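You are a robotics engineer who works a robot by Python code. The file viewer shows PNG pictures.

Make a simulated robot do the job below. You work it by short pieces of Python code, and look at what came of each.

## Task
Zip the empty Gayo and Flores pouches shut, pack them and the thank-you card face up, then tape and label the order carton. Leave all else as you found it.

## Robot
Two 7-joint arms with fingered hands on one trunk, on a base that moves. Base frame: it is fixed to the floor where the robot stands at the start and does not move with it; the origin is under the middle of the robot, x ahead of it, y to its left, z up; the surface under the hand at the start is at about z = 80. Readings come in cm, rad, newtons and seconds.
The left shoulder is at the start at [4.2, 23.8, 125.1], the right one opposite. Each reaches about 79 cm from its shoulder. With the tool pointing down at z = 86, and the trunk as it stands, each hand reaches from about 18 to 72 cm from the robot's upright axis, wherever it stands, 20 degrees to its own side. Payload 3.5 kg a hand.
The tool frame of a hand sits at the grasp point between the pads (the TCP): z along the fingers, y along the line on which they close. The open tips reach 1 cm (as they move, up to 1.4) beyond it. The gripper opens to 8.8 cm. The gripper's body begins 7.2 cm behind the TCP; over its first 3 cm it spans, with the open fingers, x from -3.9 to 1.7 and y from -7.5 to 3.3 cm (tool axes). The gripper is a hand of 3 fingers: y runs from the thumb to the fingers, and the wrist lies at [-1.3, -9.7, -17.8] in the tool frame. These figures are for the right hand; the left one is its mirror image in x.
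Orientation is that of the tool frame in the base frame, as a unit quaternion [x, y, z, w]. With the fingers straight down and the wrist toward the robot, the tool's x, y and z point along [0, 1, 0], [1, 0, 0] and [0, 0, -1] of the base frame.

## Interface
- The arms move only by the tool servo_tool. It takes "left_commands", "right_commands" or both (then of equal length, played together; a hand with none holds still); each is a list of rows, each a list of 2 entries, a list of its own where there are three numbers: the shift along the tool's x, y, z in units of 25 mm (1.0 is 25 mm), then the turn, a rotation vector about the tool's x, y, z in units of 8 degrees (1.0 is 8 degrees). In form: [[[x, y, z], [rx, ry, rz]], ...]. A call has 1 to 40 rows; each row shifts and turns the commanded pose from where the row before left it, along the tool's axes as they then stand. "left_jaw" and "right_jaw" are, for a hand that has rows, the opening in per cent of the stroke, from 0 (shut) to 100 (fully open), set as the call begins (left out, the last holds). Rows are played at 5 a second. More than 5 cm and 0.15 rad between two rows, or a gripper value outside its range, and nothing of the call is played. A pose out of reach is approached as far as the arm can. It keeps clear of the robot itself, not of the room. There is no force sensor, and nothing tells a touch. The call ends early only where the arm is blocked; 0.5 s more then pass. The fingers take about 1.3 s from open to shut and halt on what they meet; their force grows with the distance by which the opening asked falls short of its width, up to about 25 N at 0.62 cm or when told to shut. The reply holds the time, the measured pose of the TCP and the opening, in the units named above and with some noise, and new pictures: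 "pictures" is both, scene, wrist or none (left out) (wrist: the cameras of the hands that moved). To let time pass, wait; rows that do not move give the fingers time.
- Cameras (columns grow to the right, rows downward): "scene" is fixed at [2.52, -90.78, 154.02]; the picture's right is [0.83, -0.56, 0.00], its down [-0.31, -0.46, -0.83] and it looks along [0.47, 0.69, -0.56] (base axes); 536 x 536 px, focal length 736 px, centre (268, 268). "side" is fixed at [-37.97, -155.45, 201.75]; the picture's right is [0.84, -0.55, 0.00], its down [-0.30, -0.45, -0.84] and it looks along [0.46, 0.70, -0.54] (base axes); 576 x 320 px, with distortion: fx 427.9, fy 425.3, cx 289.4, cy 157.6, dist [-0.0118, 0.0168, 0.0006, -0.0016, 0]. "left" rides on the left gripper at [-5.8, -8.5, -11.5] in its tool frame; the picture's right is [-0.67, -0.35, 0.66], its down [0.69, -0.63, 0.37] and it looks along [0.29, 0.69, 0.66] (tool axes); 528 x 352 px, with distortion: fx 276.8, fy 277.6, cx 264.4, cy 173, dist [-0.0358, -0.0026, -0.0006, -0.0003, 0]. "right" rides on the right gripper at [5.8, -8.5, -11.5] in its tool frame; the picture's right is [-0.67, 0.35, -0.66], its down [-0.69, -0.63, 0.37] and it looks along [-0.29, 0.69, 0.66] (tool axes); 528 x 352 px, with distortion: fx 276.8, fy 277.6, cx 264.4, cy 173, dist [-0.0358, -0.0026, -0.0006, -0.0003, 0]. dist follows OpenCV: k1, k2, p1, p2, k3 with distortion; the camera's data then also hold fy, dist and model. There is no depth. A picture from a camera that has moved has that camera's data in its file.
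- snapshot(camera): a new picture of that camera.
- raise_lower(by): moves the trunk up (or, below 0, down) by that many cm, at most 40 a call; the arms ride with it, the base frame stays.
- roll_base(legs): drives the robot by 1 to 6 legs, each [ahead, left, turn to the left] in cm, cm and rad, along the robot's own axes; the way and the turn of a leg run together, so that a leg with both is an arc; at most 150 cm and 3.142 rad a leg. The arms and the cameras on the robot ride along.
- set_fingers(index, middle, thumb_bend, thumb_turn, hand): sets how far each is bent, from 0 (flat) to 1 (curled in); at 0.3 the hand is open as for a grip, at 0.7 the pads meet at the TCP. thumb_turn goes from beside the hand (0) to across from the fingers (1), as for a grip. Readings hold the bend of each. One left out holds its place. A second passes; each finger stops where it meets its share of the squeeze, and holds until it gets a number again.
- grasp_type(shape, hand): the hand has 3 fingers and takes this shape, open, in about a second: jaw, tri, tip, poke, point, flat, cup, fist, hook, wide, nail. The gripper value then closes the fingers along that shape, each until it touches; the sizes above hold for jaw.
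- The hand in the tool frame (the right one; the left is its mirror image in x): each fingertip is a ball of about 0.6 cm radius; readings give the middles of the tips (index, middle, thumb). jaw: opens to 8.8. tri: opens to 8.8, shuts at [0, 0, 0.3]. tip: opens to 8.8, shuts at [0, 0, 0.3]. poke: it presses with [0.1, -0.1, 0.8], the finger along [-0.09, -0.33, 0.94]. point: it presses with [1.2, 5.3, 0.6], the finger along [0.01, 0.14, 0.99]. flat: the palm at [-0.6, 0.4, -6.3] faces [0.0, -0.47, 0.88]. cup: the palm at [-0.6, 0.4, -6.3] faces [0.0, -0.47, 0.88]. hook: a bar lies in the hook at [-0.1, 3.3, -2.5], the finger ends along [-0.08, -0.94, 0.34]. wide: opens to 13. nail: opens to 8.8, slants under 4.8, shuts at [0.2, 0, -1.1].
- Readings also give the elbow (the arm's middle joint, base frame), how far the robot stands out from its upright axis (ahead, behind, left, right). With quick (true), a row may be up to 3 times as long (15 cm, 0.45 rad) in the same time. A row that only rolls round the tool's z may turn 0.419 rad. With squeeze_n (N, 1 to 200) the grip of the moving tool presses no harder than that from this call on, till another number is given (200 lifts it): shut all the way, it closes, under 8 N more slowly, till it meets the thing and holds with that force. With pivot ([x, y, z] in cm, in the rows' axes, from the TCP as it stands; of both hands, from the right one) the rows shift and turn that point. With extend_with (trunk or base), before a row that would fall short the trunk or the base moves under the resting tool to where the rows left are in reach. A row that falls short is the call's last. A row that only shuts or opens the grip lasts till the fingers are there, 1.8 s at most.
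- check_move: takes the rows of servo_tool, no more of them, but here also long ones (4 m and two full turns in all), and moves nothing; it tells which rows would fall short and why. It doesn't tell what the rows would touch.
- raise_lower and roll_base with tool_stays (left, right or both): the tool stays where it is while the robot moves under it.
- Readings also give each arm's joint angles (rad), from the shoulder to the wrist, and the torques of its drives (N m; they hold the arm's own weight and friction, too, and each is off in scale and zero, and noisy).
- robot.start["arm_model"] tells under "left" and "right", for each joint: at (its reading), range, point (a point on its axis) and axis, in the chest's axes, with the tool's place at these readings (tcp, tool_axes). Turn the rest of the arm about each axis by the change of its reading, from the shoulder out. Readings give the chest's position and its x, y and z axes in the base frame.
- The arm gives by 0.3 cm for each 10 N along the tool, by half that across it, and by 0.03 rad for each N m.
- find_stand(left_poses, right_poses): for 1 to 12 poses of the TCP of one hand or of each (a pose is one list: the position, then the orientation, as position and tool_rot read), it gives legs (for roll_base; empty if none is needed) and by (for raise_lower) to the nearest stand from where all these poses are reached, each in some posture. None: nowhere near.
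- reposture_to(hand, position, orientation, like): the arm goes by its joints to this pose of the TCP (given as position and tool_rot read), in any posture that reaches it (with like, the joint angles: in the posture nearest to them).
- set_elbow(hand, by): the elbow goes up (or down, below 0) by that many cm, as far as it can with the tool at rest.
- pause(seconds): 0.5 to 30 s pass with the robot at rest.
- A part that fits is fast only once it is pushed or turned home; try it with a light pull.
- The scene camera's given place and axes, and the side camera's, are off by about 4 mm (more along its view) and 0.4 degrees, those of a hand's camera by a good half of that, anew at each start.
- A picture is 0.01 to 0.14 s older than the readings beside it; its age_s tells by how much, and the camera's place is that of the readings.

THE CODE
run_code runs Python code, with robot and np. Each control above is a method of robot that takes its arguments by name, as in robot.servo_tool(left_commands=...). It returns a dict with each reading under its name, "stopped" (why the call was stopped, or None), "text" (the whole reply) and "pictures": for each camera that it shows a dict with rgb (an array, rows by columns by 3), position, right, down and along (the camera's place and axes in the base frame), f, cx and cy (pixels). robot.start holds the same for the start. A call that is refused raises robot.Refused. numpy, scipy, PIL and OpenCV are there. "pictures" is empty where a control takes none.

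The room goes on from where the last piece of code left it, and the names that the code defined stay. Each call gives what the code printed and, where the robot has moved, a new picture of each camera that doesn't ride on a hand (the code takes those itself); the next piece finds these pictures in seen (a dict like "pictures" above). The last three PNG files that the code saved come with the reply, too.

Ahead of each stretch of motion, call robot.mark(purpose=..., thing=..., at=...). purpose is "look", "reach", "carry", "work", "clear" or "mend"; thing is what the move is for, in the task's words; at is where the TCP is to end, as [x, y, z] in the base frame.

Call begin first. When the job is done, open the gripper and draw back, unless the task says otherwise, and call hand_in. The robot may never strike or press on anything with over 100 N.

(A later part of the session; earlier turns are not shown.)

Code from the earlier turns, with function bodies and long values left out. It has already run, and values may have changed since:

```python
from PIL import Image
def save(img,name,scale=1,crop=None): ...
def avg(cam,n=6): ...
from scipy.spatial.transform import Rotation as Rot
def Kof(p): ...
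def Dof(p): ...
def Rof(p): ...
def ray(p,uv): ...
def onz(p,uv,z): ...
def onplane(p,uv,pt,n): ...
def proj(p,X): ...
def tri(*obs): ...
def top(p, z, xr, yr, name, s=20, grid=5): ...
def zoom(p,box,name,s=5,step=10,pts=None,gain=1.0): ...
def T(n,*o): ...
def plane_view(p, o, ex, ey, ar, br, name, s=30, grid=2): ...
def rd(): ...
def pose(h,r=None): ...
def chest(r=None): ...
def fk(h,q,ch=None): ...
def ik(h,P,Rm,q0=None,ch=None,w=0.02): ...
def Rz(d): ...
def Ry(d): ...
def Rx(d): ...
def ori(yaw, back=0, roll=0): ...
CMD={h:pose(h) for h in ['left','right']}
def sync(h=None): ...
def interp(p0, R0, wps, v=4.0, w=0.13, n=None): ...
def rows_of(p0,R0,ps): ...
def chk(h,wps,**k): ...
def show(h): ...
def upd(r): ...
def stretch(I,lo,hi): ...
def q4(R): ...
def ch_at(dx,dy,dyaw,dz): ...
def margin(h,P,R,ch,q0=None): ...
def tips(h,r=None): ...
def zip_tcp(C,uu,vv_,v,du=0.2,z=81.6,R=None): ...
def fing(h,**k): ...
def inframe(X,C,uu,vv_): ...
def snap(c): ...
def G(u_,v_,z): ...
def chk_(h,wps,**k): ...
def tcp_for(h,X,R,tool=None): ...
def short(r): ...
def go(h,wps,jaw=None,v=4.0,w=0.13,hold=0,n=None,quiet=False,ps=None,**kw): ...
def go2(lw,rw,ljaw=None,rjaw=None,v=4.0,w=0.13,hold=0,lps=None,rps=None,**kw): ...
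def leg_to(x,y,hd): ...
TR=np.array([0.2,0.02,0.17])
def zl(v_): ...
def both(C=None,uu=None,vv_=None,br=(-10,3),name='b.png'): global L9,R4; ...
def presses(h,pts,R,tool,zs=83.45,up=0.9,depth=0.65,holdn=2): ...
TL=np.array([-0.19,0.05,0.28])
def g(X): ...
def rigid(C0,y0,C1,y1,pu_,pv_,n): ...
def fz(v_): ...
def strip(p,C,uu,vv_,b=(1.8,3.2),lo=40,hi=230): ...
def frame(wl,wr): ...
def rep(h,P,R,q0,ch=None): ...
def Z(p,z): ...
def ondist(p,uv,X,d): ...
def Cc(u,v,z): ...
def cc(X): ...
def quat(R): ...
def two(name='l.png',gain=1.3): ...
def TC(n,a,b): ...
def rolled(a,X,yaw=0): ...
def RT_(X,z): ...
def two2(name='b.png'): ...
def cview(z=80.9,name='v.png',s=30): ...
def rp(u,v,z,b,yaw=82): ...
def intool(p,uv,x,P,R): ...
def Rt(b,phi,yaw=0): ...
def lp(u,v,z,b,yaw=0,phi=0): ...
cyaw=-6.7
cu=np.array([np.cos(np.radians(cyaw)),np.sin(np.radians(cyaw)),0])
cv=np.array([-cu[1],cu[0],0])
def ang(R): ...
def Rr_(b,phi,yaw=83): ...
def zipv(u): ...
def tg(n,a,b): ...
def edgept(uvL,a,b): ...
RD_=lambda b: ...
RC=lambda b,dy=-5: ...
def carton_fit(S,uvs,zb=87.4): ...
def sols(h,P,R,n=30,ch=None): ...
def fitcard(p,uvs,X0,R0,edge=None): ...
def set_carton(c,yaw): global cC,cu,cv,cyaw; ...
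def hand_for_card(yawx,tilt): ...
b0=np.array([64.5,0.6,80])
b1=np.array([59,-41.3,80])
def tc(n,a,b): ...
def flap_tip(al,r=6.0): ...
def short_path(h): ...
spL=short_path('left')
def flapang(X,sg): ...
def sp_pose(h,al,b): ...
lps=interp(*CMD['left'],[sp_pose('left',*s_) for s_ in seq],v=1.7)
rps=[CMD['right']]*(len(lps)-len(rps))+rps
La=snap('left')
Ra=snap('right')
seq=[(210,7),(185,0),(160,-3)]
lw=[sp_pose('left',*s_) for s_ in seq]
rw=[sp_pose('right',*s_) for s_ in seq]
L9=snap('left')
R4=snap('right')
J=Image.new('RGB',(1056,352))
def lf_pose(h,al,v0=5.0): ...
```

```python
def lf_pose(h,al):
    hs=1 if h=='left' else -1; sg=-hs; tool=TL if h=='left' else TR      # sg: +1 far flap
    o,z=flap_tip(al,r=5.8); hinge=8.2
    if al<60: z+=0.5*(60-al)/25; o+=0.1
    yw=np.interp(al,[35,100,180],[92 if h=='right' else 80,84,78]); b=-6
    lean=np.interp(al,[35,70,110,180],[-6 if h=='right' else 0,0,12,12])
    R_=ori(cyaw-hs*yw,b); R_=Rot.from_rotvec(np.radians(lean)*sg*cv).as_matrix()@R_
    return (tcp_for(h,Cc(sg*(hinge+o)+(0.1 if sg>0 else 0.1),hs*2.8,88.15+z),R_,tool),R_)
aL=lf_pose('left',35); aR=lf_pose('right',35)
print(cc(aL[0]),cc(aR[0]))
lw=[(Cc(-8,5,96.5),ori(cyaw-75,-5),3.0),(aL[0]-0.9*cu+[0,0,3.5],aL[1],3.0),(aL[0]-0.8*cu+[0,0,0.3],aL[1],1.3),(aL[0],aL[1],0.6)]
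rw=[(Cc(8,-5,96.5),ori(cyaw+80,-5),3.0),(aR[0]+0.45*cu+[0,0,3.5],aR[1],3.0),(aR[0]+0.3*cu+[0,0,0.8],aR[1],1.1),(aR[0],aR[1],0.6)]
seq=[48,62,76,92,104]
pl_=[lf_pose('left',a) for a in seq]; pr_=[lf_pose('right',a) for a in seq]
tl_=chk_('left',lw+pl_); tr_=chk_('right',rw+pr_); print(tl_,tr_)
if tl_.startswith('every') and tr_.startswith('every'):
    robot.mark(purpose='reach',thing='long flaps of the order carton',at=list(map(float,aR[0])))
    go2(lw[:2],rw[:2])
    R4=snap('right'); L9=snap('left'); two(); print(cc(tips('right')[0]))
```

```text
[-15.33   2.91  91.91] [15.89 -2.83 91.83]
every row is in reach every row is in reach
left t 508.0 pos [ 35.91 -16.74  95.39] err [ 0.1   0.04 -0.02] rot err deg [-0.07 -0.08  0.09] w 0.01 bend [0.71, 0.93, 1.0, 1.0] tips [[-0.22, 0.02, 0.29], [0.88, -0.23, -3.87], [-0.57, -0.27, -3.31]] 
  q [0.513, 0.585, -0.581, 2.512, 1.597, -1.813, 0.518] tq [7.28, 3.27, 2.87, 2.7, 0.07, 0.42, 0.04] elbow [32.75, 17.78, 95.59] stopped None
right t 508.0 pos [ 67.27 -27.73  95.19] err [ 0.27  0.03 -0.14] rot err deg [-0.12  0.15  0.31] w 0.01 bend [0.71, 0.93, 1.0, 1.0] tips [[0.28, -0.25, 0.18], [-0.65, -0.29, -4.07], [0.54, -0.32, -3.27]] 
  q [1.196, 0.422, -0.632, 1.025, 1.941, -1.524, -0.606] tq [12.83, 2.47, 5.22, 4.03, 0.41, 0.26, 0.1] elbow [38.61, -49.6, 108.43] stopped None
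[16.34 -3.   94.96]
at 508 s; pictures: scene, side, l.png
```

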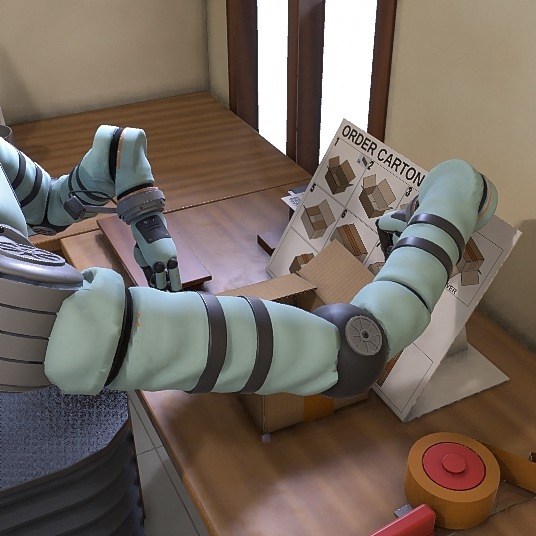

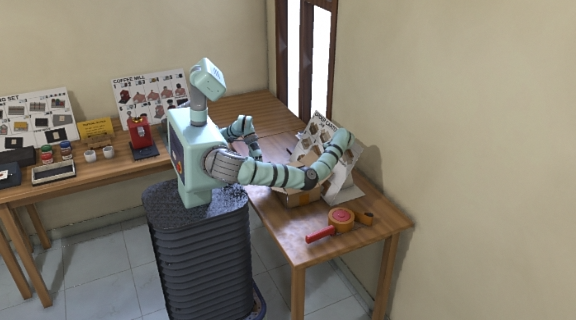

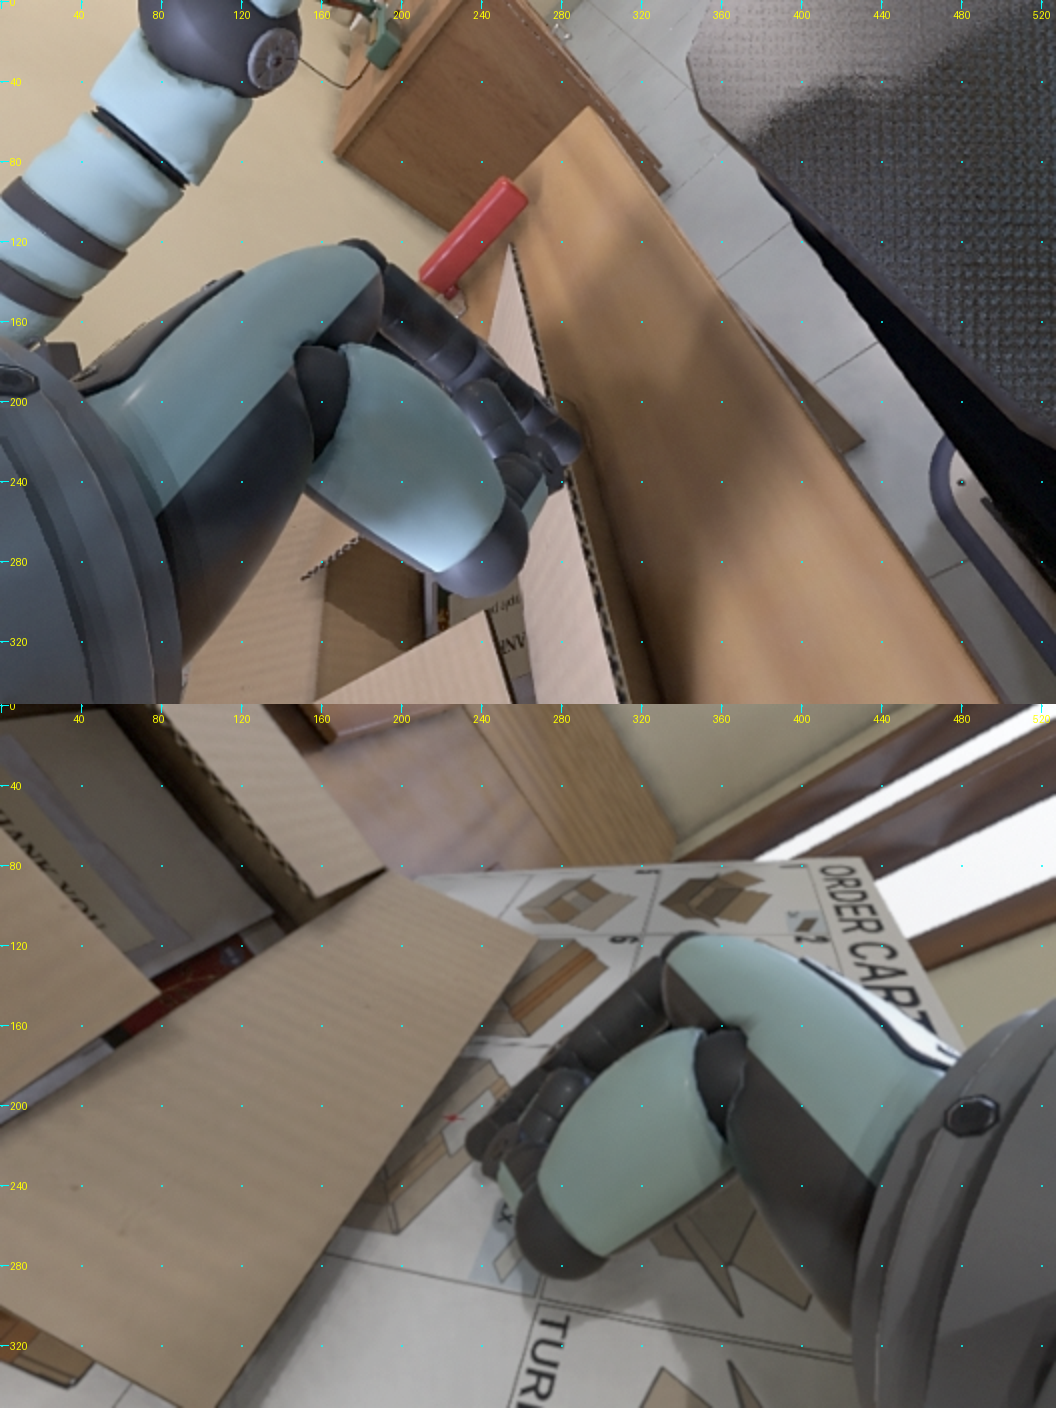

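```python
print('far edge',[np.round(cc(onz(R4,uv,92.8)),2) for uv in [(267,118),(190,233),(108,350)]])
print('near edge',[np.round(cc(onz(L9,uv,92.7)),2) for uv in [(256,121),(290,260),(314,350)]])
uf=cc(onz(R4,(190,233),92.8))[0]; un=cc(onz(L9,(290,260),92.7))[0]
if 14.3<uf<15.3 and -15.3<un<-14.2:
    corr=np.array([-0.2,0,0])+(uf-15.05)*cu*0.6
    rw2=[(rw[2][0]+corr,rw[2][1],1.1),(rw[3][0]+corr,rw[3][1],0.6)]
    go2(lw[2:],rw2)
    robot.mark(purpose='work',thing='long flaps of the order carton',at=list(map(float,lf_pose('right',181)[0])))
    go2(None,None,lps=interp(*CMD['left'],pl_,v=1.2),rps=interp(*CMD['right'],pr_,v=1.2),hold=1)
    R4=snap('right'); L9=snap('left'); two(); print(cc(tips('right')[0]),cc(tips('left')[0]))
```

```text
far edge [array([14.51, 10.17, 92.8 ]), array([14.77, -4.35, 92.8 ]), array([ 14.74, -10.49,  92.8 ])]
near edge [array([-14.6 , -11.19,  92.7 ]), array([-14.7 ,   3.79,  92.7 ]), array([-14.85,   8.7 ,  92.7 ])]
left t 509.5 pos [ 36.67 -16.74  91.97] err [-0.03  0.18  0.06] rot err deg [-0.07  0.04  0.09] w 0.01 bend [0.71, 0.93, 1.0, 1.0] tips [[-0.15, -0.07, 0.2], [0.88, -0.23, -3.87], [-0.57, -0.27, -3.31]] 
  q [0.407, 0.548, -0.586, 2.433, 1.508, -1.761, 0.346] tq [6.82, 3.3, 3.23, 2.72, -0.36, 0.09, 0.03] elbow [29.53, 17.54, 93.57] stopped None
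right t 509.5 pos [ 66.36 -27.57  91.91] err [0.16 0.09 0.08] rot err deg [-0.   -0.08  0.07] w 0.01 bend [0.71, 0.93, 1.0, 1.0] tips [[0.28, -0.25, 0.18], [-0.65, -0.29, -4.07], [0.54, -0.32, -3.27]] 
  q [1.131, 0.407, -0.639, 1.037, 1.892, -1.471, -0.653] tq [11.28, 1.68, 3.75, 3.22, 0.33, -0.15, 0.02] elbow [37.74, -49.36, 106.6] stopped None
left t 512.2 pos [ 44.65 -17.92  94.27] err [ 0.07  0.32 -0.  ] rot err deg [-0.11 -0.15  0.18] w 0.01 bend [0.72, 0.93, 1.0, 1.0] tips [[-0.15, -0.08, 0.22], [0.88, -0.23, -3.87], [-0.57, -0.27, -3.31]] 
  q [0.543, 0.508, -0.494, 2.269, 1.545, -1.745, 0.119] tq [8.58, 2.7, 4.33, 1.66, -1.11, 0.19, -0.16] elbow [33.69, 15.78, 94.95] stopped None
right t 512.2 pos [ 58.95 -26.33  94.02] err [ 0.28  0.08 -0.08] rot err deg [-0.16 -0.15 -0.17] w 0.01 bend [0.7, 0.93, 1.0, 1.0] tips [[0.1, 0.08, 0.31], [-0.65, -0.29, -4.07], [0.44, -0.27, -3.49]] 
  q [1.065, 0.543, -0.71, 1.374, 2.004, -1.524, -0.141] tq [10.78, 1.2, 4.64, 4.77, 1.4, 0.0, 0.23] elbow [35.84, -53.71, 105.85] stopped None
[ 8.02 -2.61 93.74] [-7.44  3.27 94.02]
at 512 s; pictures: scene, side, l.png
```

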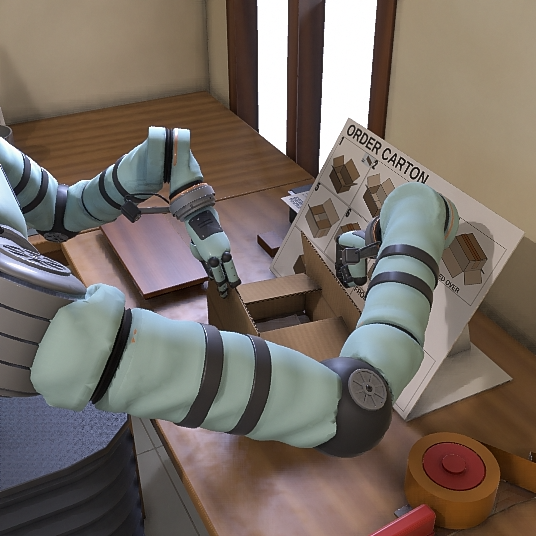

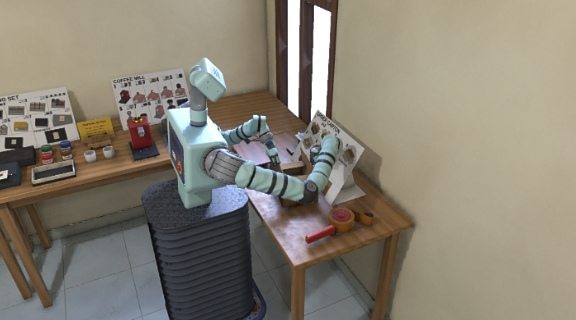

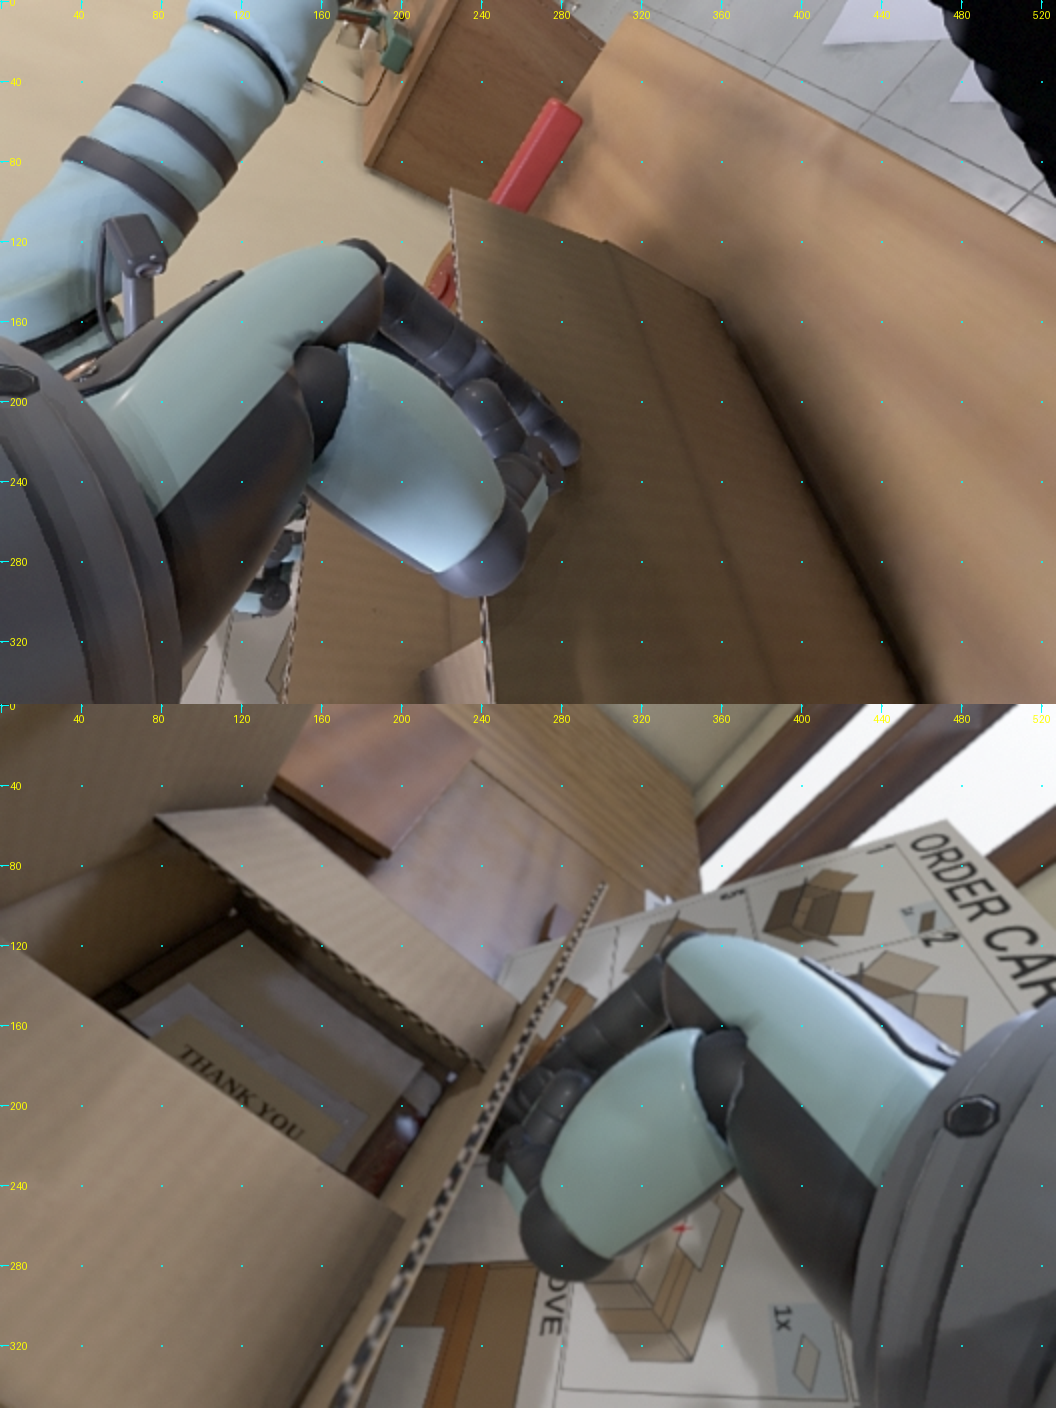

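```python
R4b=snap('right')
for p in (R4,R4b):
    pass
print('left flap near corner',flapang(onplane(R4,(77,57),Cc(-7.5,0,88),cu),1),'far',flapang(onplane(R4,(241,183),Cc(7.6,0,88),cu),1))
print('right flap far corner',flapang(onplane(R4,(201,255),Cc(7.6,0,88),cu),-1))
print('far flap top-left',np.round(cc(onplane(R4,(302,89),Cc(0,11.1,88),cv)),2))
print('near flap top-right',np.round(cc(onplane(L9,(225,94),Cc(0,-11.1,88),cv)),2), 'hinge',np.round(cc(onplane(L9,(303,121),Cc(0,-11.1,88),cv)),2))
J=Image.new('RGB',(1600,900)); J.paste(zoom(R4,(60,30,260,255),None,s=4,step=20,gain=1.3),(0,0)); J.paste(zoom(R4b,(60,30,260,255),None,s=4,step=20,gain=1.3),(800,0)); J.save('a.png')
```

```text
left flap near corner (array([-7.5 ,  5.66, 89.49]), np.float64(164.9), np.float64(5.73)) far (array([ 7.6 ,  2.43, 90.83]), np.float64(162.1), np.float64(9.22))
right flap far corner (array([ 7.6 , -2.71, 87.97]), np.float64(180.2), np.float64(8.49))
far flap top-left [ 8.23 11.1  95.91]
near flap top-right [ -7.26 -11.1   95.76] hinge [ -8.59 -11.1   87.32]
at 512 s; pictures: a.png
```

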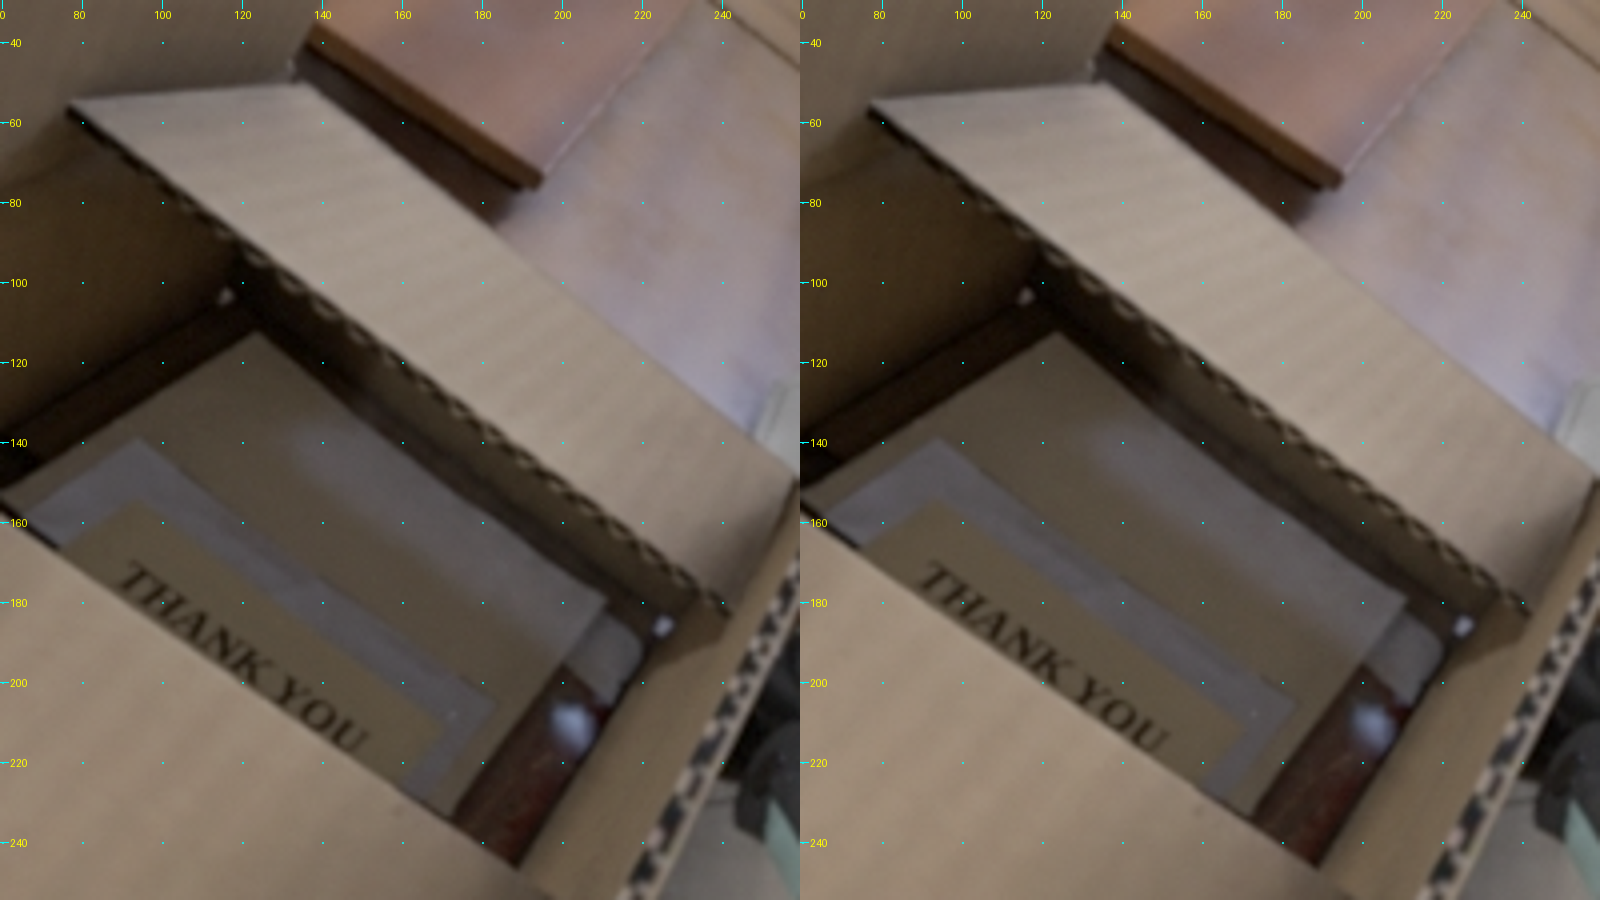

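```python
a=onz(R4,(116,103),80.6); b=onz(R4,(225,186),80.6); c_=onz(L9,(303,121),88.1); d_=onz(L9,(355,150),80); e_=onz(L9,(460,350),80)
print([np.round(cc(x),2) for x in (a,b,c_,d_,e_)])
print('yaw left wall',np.degrees(np.arctan2((b-a)[1],(b-a)[0])),'near wall',np.degrees(np.arctan2((e_-d_)[1],(e_-d_)[0]))-90)
print('centre',(b+d_)/2, (b+c_)/2)
```

```text
[array([-6.58, 12.43, 80.6 ]), array([ 8.88, 10.44, 80.6 ]), array([-8.95, -9.97, 88.1 ]), array([ -8.95, -10.03,  80.  ]), array([-6.93,  9.76, 80.  ])]
yaw left wall -16.73668961854492 near wall -15.231381720499357
centre [ 51.35 -22.09  80.3 ] [ 51.36 -22.06  84.35]
at 512 s; pictures: none, as the robot has not moved
```

```python
set_carton((51.35,-22.1),-15.7)
pL,RL=CMD['left']; pR,RR=CMD['right']
print(cc(pL),cc(pR))
robot.mark(purpose='mend',thing='short flaps of the order carton',at=list(map(float,Cc(-3.6,0,88.7))))
go2([(pL-1.4*cu+[0,0,0.6],RL,0.8),(pL-1.6*cu+[0,0,5.0],RL,2.0)],[(pR+1.0*cu+[0,0,0.4],RR,0.5)])
upd(robot.grasp_type(shape='jaw',hand='left'))
RH_=Rot.from_rotvec(np.radians(-4)*cv).as_matrix()@Rt(0,0,-85)
lw=[(Cc(-3.8,0,99),RH_,2.5),(Cc(-3.7,0,92.5),RH_,2.2),(Cc(-3.7,0,89.0),RH_,1.0)]
t_=chk_('left',lw); print(t_)
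if t_.startswith('every'):
    go('left',lw,jaw=100,squeeze_n=200)
    print([np.round(cc(t),2) for t in tips('left')])
    R4=snap('right'); L9=snap('left'); two()
```

```text
[-7.56  1.88 94.27] [ 8.21 -2.17 94.1 ]
left t 514.0 pos [ 43.3  -17.59  99.23] err [ 0.26  0.22 -0.04] rot err deg [ 0.02 -0.05  0.07] w 0.01 bend [0.71, 0.93, 1.0, 1.0] tips [[-0.15, -0.08, 0.22], [0.88, -0.23, -3.87], [-0.57, -0.27, -3.31]] 
  q [0.668, 0.569, -0.471, 2.37, 1.679, -1.822, 0.332] tq [7.96, 2.7, 3.03, 2.21, -0.07, 0.4, 0.03] elbow [36.89, 16.49, 97.82] stopped None
right t 514.0 pos [ 59.75 -26.72  94.4 ] err [ 0.12 -0.04 -0.1 ] rot err deg [-0.03 -0.18 -0.07] w 0.01 bend [0.69, 0.93, 1.0, 1.0] tips [[0.1, 0.19, 0.31], [-0.65, -0.29, -4.07], [0.44, -0.27, -3.49]] 
  q [1.086, 0.534, -0.705, 1.332, 2.021, -1.538, -0.161] tq [12.08, 2.15, 6.37, 3.4, 0.5, 0.25, 0.03] elbow [36.17, -53.37, 106.46] stopped None
every row is in reach
left t 517.5 pos [ 47.82 -20.97  89.06] err [0.03 0.13 0.06] rot err deg [-0.19  0.06  0.01] w 8.8 bend [0.29, 0.3, 0.29, 0.97] tips [[-0.49, 4.98, 0.3], [0.92, 5.0, 0.41], [0.02, -5.07, 0.05]] 
  q [0.665, 0.407, -0.59, 1.916, 1.616, -1.777, -0.051] tq [8.98, 2.12, 2.82, 3.84, 0.04, 0.19, 0.0] elbow [36.3, 11.49, 95.52] stopped None
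[array([-3.74, -4.87, 88.77]), array([-2.33, -4.77, 88.76]), array([-4.12,  5.18, 88.96])]
at 517 s; pictures: scene, side, l.png
```

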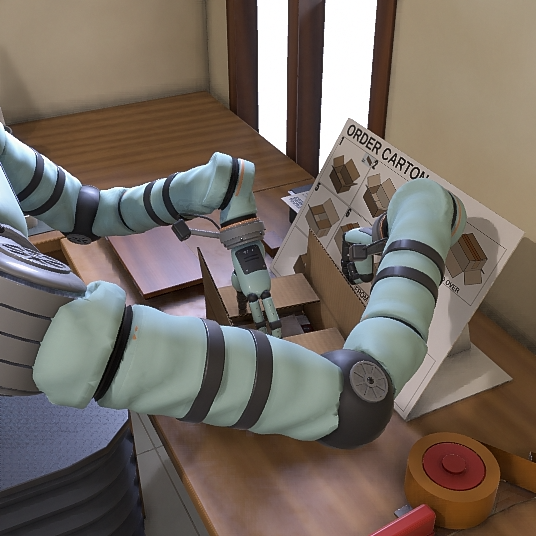

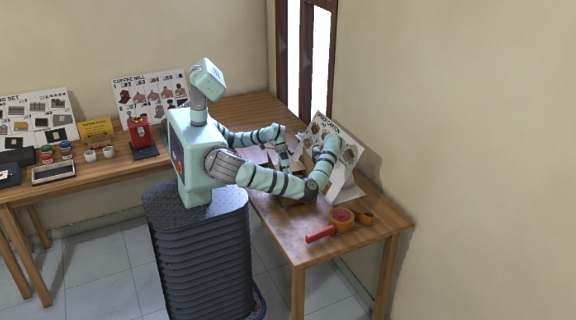

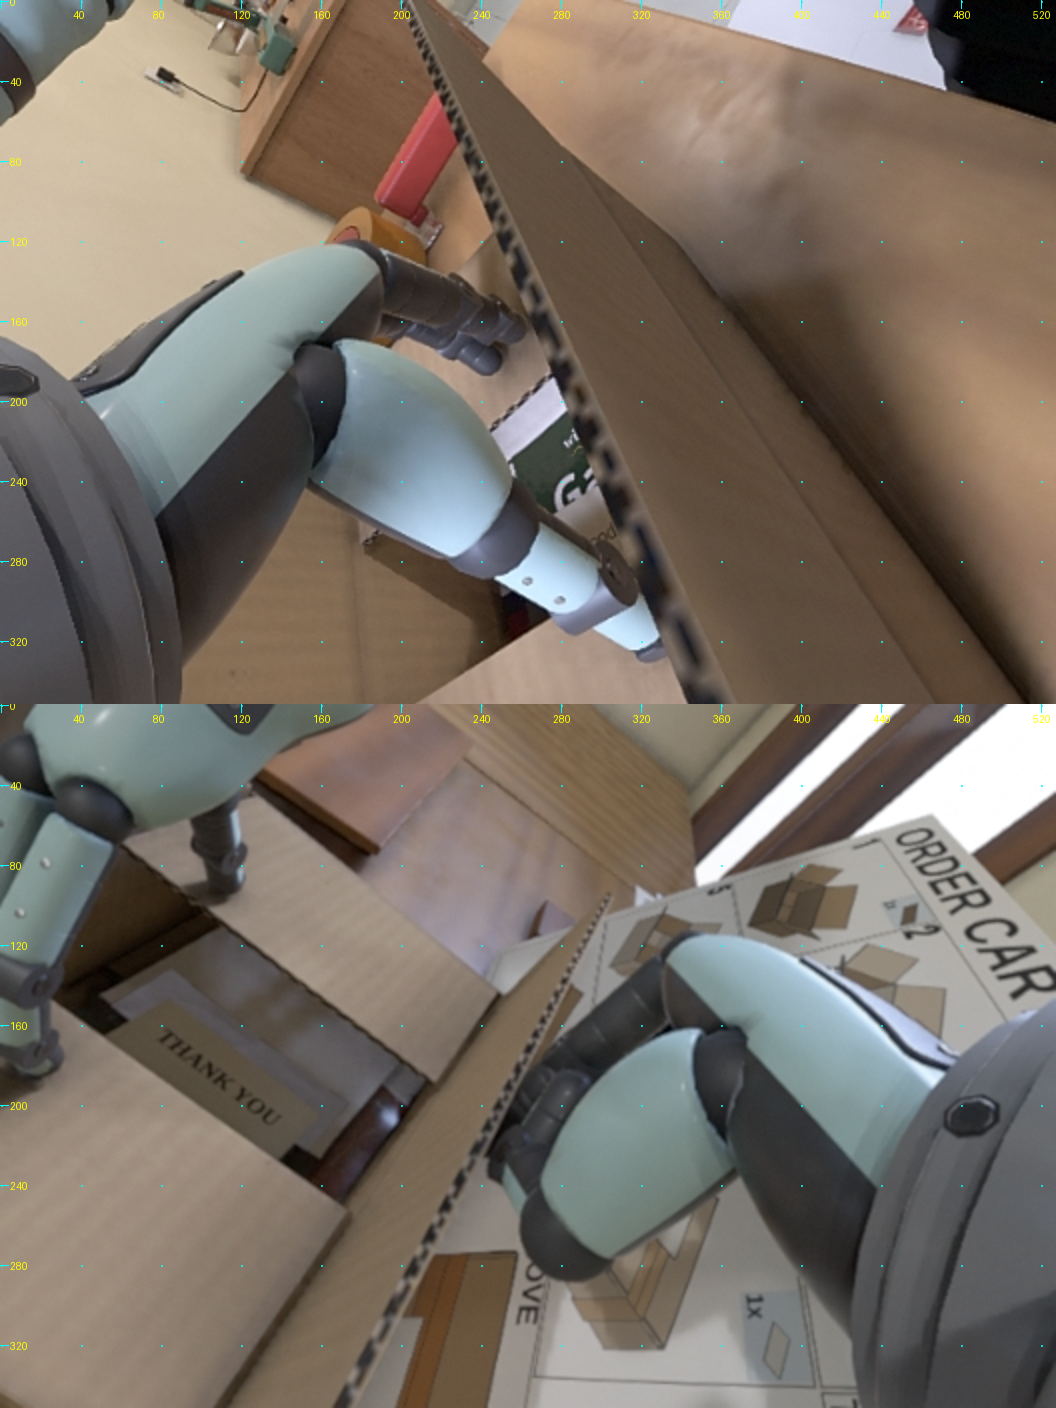

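```python
def far_pose(al,v0=-2.2):
    o,z=flap_tip(al,r=5.6)
    lean=np.interp(al,[92,110,180],[8,12,14]); R_=Rot.from_rotvec(np.radians(lean)*cv).as_matrix()@ori(cyaw+np.interp(al,[92,180],[90,84]),-6)
    return (tcp_for('right',Cc(8.1+o,v0,88.15+z),R_,TR),R_)
rw=[far_pose(a) for a in (104,120,136,152,166,178)]
t_=chk_('right',rw); print(t_)
if t_.startswith('every'):
    robot.mark(purpose='work',thing='long flaps of the order carton',at=list(map(float,rw[-1][0])))
    go('right',rw,v=1.4); show('left'); print(cc(tips('right')[0]))
    R4=snap('right'); L9=snap('left'); two()
```

```text
every row is in reach
right t 519.9 pos [ 53.47 -24.97  89.25] err [ 0.07  0.05 -0.01] rot err deg [-0.2  -0.21  0.11] w 0.01 bend [0.7, 0.93, 1.0, 1.0] tips [[0.24, 0.11, 0.3], [-0.65, -0.29, -4.07], [0.51, -0.32, -3.41]] 
  q [0.892, 0.579, -0.759, 1.599, 1.833, -1.379, 0.01] tq [10.14, 1.14, 5.58, 3.78, 0.8, 0.21, 0.06] elbow [32.1, -55.41, 102.14] stopped None
left t 519.9 pos [ 47.83 -20.94  89.04] err [0.04 0.16 0.04] rot err deg [ 0.03 -0.08 -0.09] w 7.89 bend [0.31, 0.3, 0.38, 0.97] tips [[-0.54, 4.89, 0.37], [0.92, 5.03, 0.31], [-0.06, -4.66, 0.26]] 
  q [0.665, 0.407, -0.588, 1.916, 1.616, -1.777, -0.052] tq [9.68, 2.09, 3.14, 3.38, 0.08, 0.29, 0.04] elbow [36.3, 11.49, 95.52] stopped None
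[ 2.53 -2.03 89.02]
at 520 s; pictures: scene, side, l.png
```

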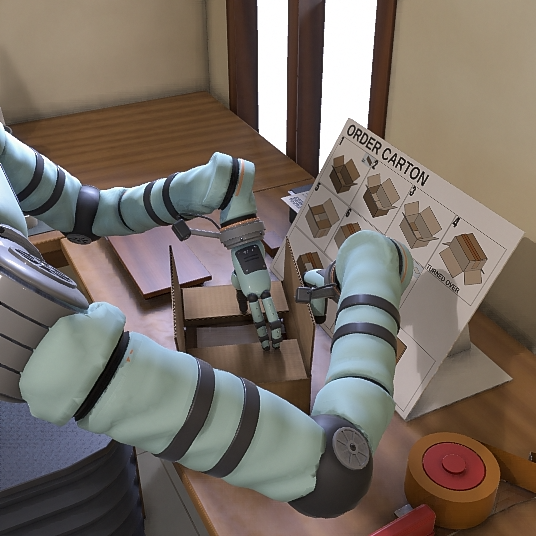

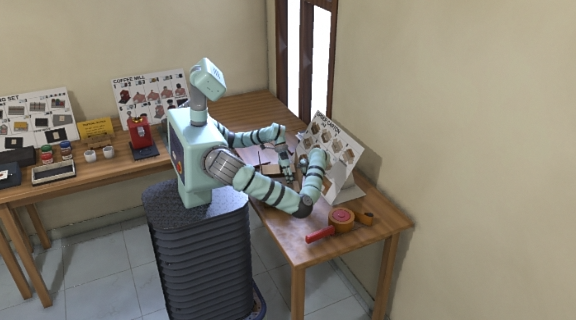

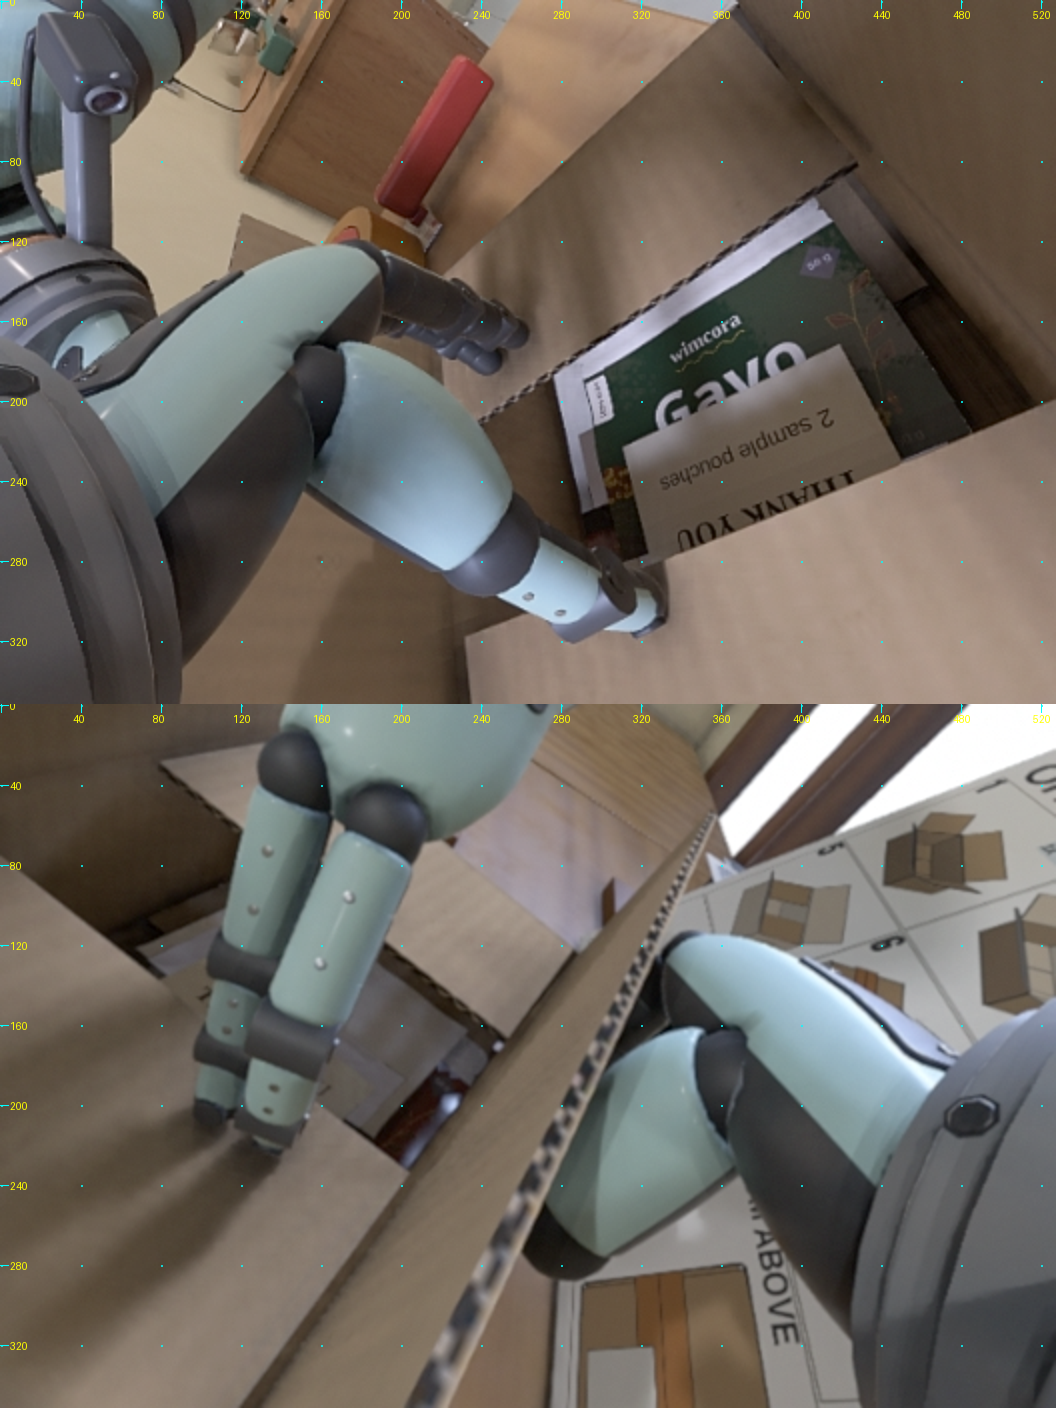

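```python
S=avg('scene',4); Sd=avg('side',4)
zoom(S,(150,220,350,420),'c.png',s=6,step=10,gain=1.4)
a=onz(L9,(366,3),88.1); b=onz(L9,(428,83),88.2); c_=onz(L9,(232,318),88.3); d_=onz(R4,(254,166),88.3); e_=onz(R4,(285,124),88.1); f_=onz(R4,(203,231),88.2); g_=onz(R4,(81,29),88.3)
for n,x in zip(['NR hinge','Rflap near tip','Lflap far tip(L)','Lflap far tip(R)','FL hinge','Rflap far tip','Lflap near tip'],(a,b,c_,d_,e_,f_,g_)): print(n,np.round(x,2),np.round(cc(x),2))
ctr=(b+c_)/2; print('centre',ctr,(f_+g_)/2,'yaw',np.degrees(np.arctan2((f_-b)[1],(f_-b)[0])),np.degrees(np.arctan2((d_-g_)[1],(d_-g_)[0])))
```

```text
NR hinge [ 34.26 -26.14  88.1 ] [-15.36  -8.51  88.1 ]
Rflap near tip [ 38.1  -19.04  88.2 ] [-13.58  -0.64  88.2 ]
Lflap far tip(L) [ 54.11 -20.02  88.3 ] [ 2.09  2.74 88.3 ]
Lflap far tip(R) [ 54.03 -19.86  88.3 ] [ 1.97  2.88 88.3 ]
FL hinge [ 57.3 -13.3  88.1] [ 3.34 10.09 88.1 ]
Rflap far tip [ 51.04 -25.57  88.2 ] [ 0.65 -3.43 88.2 ]
Lflap near tip [ 40.7  -13.23  88.3 ] [-12.65   5.65  88.3 ]
centre [ 46.1  -19.53  88.25] [ 45.87 -19.4   88.25] yaw -26.796294963884932 -26.442994530478238
at 523 s; pictures: c.png
```

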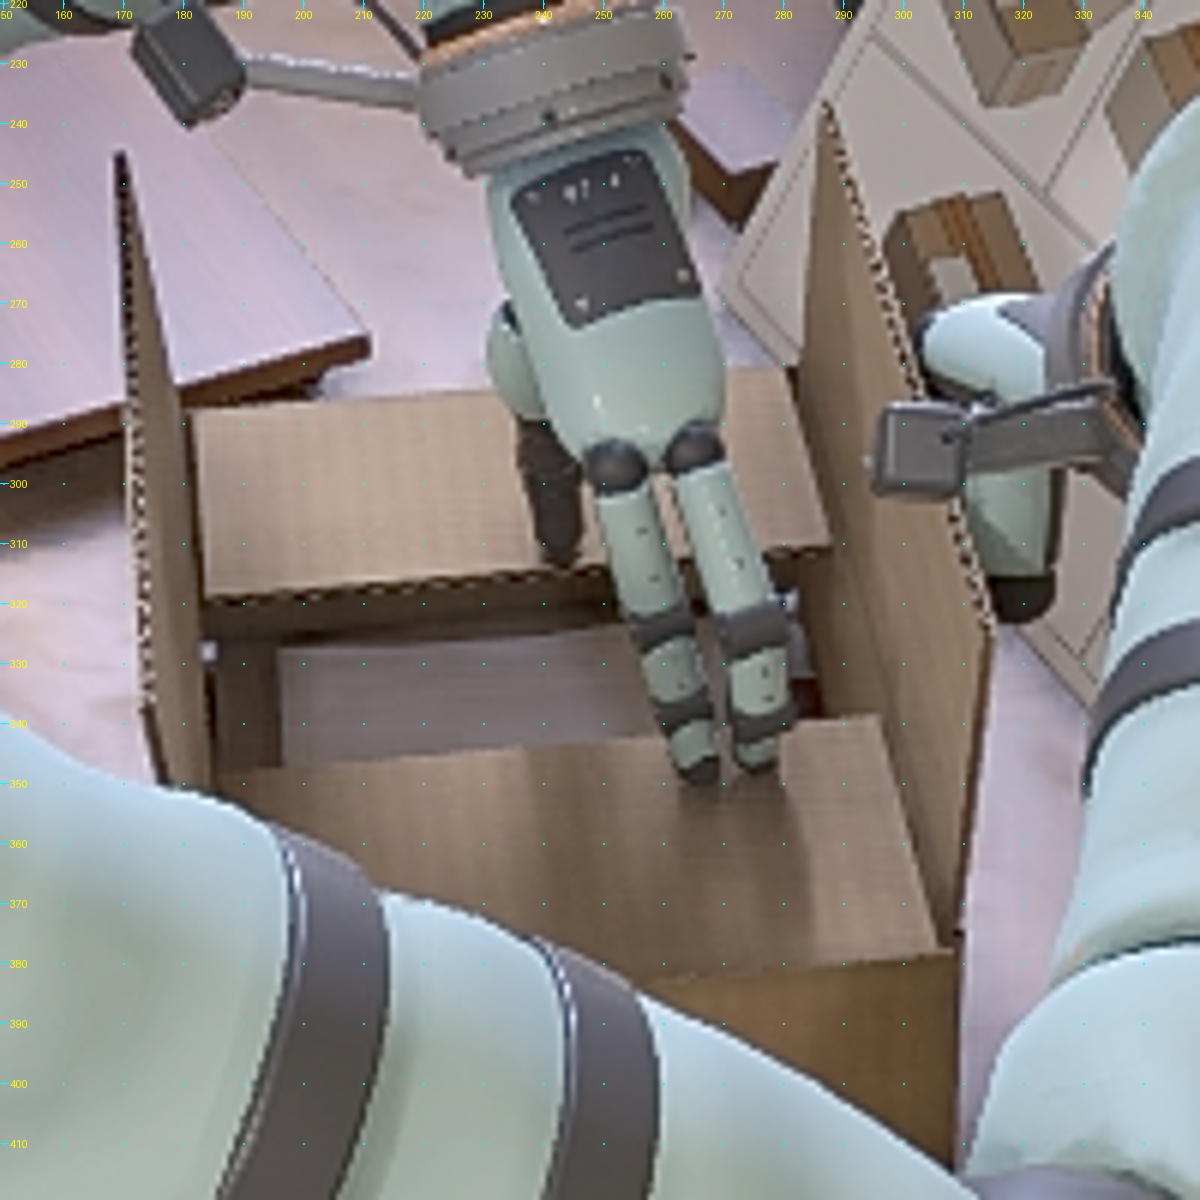

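```python
set_carton((46.0,-19.45),-26.6)
print('left tips',[np.round(cc(t),2) for t in tips('left')],'right',np.round(cc(tips('right')[0]),2))
for n,uv,v_ in [('near top L',(169,244),11.1),('near top R',(173,336),-11.1),('far top L',(287,236),11.1),('far top R',(315,323),-11.1),('far hinge R',(309,374.5),-11.1),('short hinge FR',(305,377),-11.1)]:
    X=onplane(S,uv,Cc(0,v_,88),cv); print(n,np.round(cc(X)+[0,0,0.6],2))
print('far top (R cam)',np.round(cc(onplane(R4,(357,54),Cc(0,11.1,88),cv)),2))
def near_pose(u,z,lean,v0=-2.0):
    R_=Rot.from_rotvec(np.radians(lean)*cv).as_matrix()@ori(cyaw+90,0)    # lean>0: hand leans to +u
    return (tcp_for('right',Cc(u,v0,z),R_,TR),R_)
def edge(tau): return np.array([-8.1+8.15*np.sin(np.radians(tau)),88.3+8.15*np.cos(np.radians(tau))])
NP=[]
for tau,dep,lean in [(-10,0.6,20),(-2,0.95,21),(6,1.35,22),(14,1.75,22),(22,2.1,22)]:
    e=edge(tau); l=np.radians(lean); t=e-dep*np.array([np.sin(l),np.cos(l)])+0.78*np.array([-np.cos(l),np.sin(l)])
    NP.append(near_pose(t[0],t[1],lean)); print(tau,np.round(t,2))
for tau,r_,lean in [(32,5.8,18),(44,5.55,10),(57,5.35,2),(70,5.2,-5),(82,5.1,-9),(90,5.1,-10)]:
    a=np.radians(tau); t=np.array([-8.1,88.3])+r_*np.array([np.sin(a),np.cos(a)])+0.78*np.array([-np.cos(a),np.sin(a)])
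    NP.append(near_pose(t[0],t[1],lean)); print(tau,np.round(t,2))
pR,RR=CMD['right']
rwA=[(pR+1.5*cu+[0,0,2.5],RR,1.5),(Cc(11,-6,97),ori(cyaw+95,-3),3.0),(Cc(6,-14,99),ori(cyaw+92,0),3.5),(Cc(-6,-13,99),ori(cyaw+90,0),3.5),(NP[0][0]-1.2*cu+[0,0,2.5]-2*cv,NP[0][1],3.0),(NP[0][0]-0.8*cu,NP[0][1],1.5)]
print(chk_('right',rwA+NP))
q=np.array(rd()['right_joint angles'])
for k in (0,4,10): q,t_=rep('right',*NP[k],q); print(t_)
```

```text
left tips [array([ 3.14, -5.36, 88.66]), array([ 4.58, -5.1 , 88.82]), array([ 1.  ,  3.96, 88.75])] right [ 8.84 -1.48 89.02]
near top L [-8.95 11.1  96.32]
near top R [ -8.98 -11.1   96.61]
far top L [ 8.88 11.1  96.25]
far top R [  8.94 -11.1   96.75]
far hinge R [  8.44 -11.1   88.09]
short hinge FR [  7.91 -11.1   87.71]
far top (R cam) [ 8.21 11.1  96.16]
-10 [-10.45  96.03]
-2 [-9.45 95.84]
6 [-8.48 95.45]
14 [-7.51 94.88]
22 [-6.56 94.2 ]
32 [-5.69 93.63]
44 [-4.81 92.83]
57 [-4.04 91.87]
70 [-3.48 90.81]
82 [-3.16 89.78]
90 [-3.   89.08]
right hand would fall short: row 12 (row 12: joint 4 at its end (1 is at the shoulder); short by 2.9 cm and 0.0 rad; another posture of the arm reaches the last pose; with extend_with the robot looks for a place from which the rows are in reach)
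e 0.0 q [ 0.92  0.57 -0.91  2.25  1.61 -1.5   0.91] marg 0.26 elbow [ 33. -55. 102.] wrist [ 38. -29. 112.]
e 0.0 q [ 0.87  0.59 -0.85  2.11  1.69 -1.46  0.71] marg 0.40 elbow [ 31. -56. 101.] wrist [ 42. -31. 110.]
e 0.0 q [ 0.8   0.54 -1.01  2.22  1.09 -1.59  0.7 ] marg 0.29 elbow [ 30. -55.  99.] wrist [ 37. -28. 107.]
at 525 s; pictures: scene, side
```

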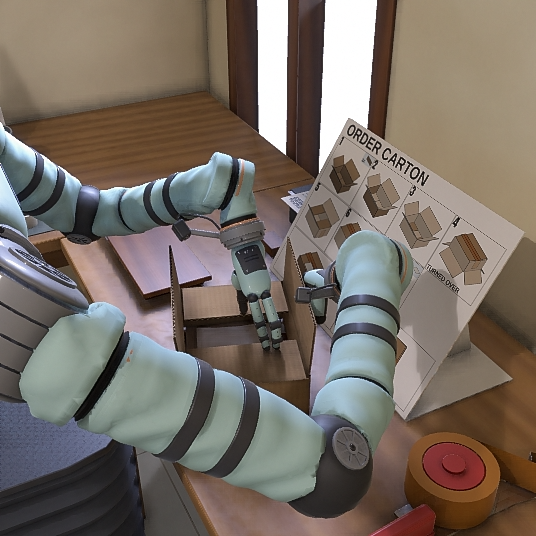

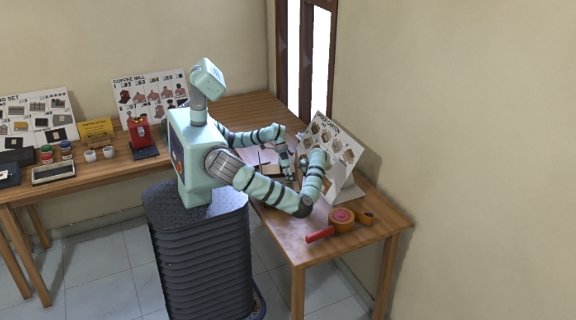

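```python
rwA=[(pR+1.5*cu+[0,0,2.5],RR,1.5),(Cc(11,-6,97),ori(cyaw+95,-3),3.0),(Cc(7,-12,99),near_pose(0,0,10)[1],3.5),(Cc(-3,-10.5,99),near_pose(0,0,20)[1],3.5),(NP[0][0]-0.6*cu+[0,0,2.6]-2.5*cv,NP[0][1],3.0),(NP[0][0]-0.4*cu,NP[0][1],1.3)]
t_=chk_('right',rwA+NP); print(t_)
if t_.startswith('every'):
    robot.mark(purpose='reach',thing='near long flap of the order carton',at=list(map(float,NP[0][0])))
    go('right',rwA)
    robot.mark(purpose='work',thing='near long flap of the order carton',at=list(map(float,NP[-1][0])))
    go('right',NP[1:5],v=0.8); show('left'); print(cc(tips('right')[0]))
    R4=snap('right'); L9=snap('left'); two()
```

```text
every row is in reach
right t 531.0 pos [ 35.75 -16.35  96.02] err [ 0.14  0.16 -0.1 ] rot err deg [-0.13  0.04 -0.15] w 0.01 bend [0.71, 0.93, 1.0, 1.0] tips [[0.19, -0.05, 0.23], [-0.65, -0.29, -4.07], [0.51, -0.32, -3.41]] 
  q [0.977, 0.607, -0.977, 2.267, 1.58, -1.414, 0.935] tq [7.99, 1.32, 6.33, 3.02, 0.01, 0.24, 0.09] elbow [33.43, -55.48, 104.12] stopped None
right t 533.2 pos [ 39.55 -18.29  94.16] err [ 0.09  0.14 -0.12] rot err deg [-0.01 -0.07 -0.03] w 0.01 bend [0.7, 0.93, 1.0, 1.0] tips [[0.12, 0.2, 0.33], [-0.65, -0.29, -4.07], [0.5, -0.31, -3.51]] 
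  q [0.927, 0.639, -0.92, 2.124, 1.681, -1.367, 0.71] tq [8.71, 1.46, 5.68, 1.91, -0.19, 0.01, -0.1] elbow [32.19, -56.61, 103.28] stopped None
left t 533.2 pos [ 47.85 -20.87  88.94] err [ 0.06  0.23 -0.06] rot err deg [-0.09 -0.07  0.02] w 7.67 bend [0.31, 0.3, 0.39, 0.97] tips [[-0.54, 4.89, 0.37], [0.84, 4.94, 0.37], [-0.12, -4.23, 0.18]] 
  q [0.667, 0.407, -0.588, 1.915, 1.618, -1.777, -0.052] tq [9.54, 1.8, 2.88, 3.4, 0.08, 0.19, 0.06] elbow [36.18, 11.7, 95.79] stopped None
[-6.52 -1.65 93.9 ]
at 533 s; pictures: scene, side, l.png
```

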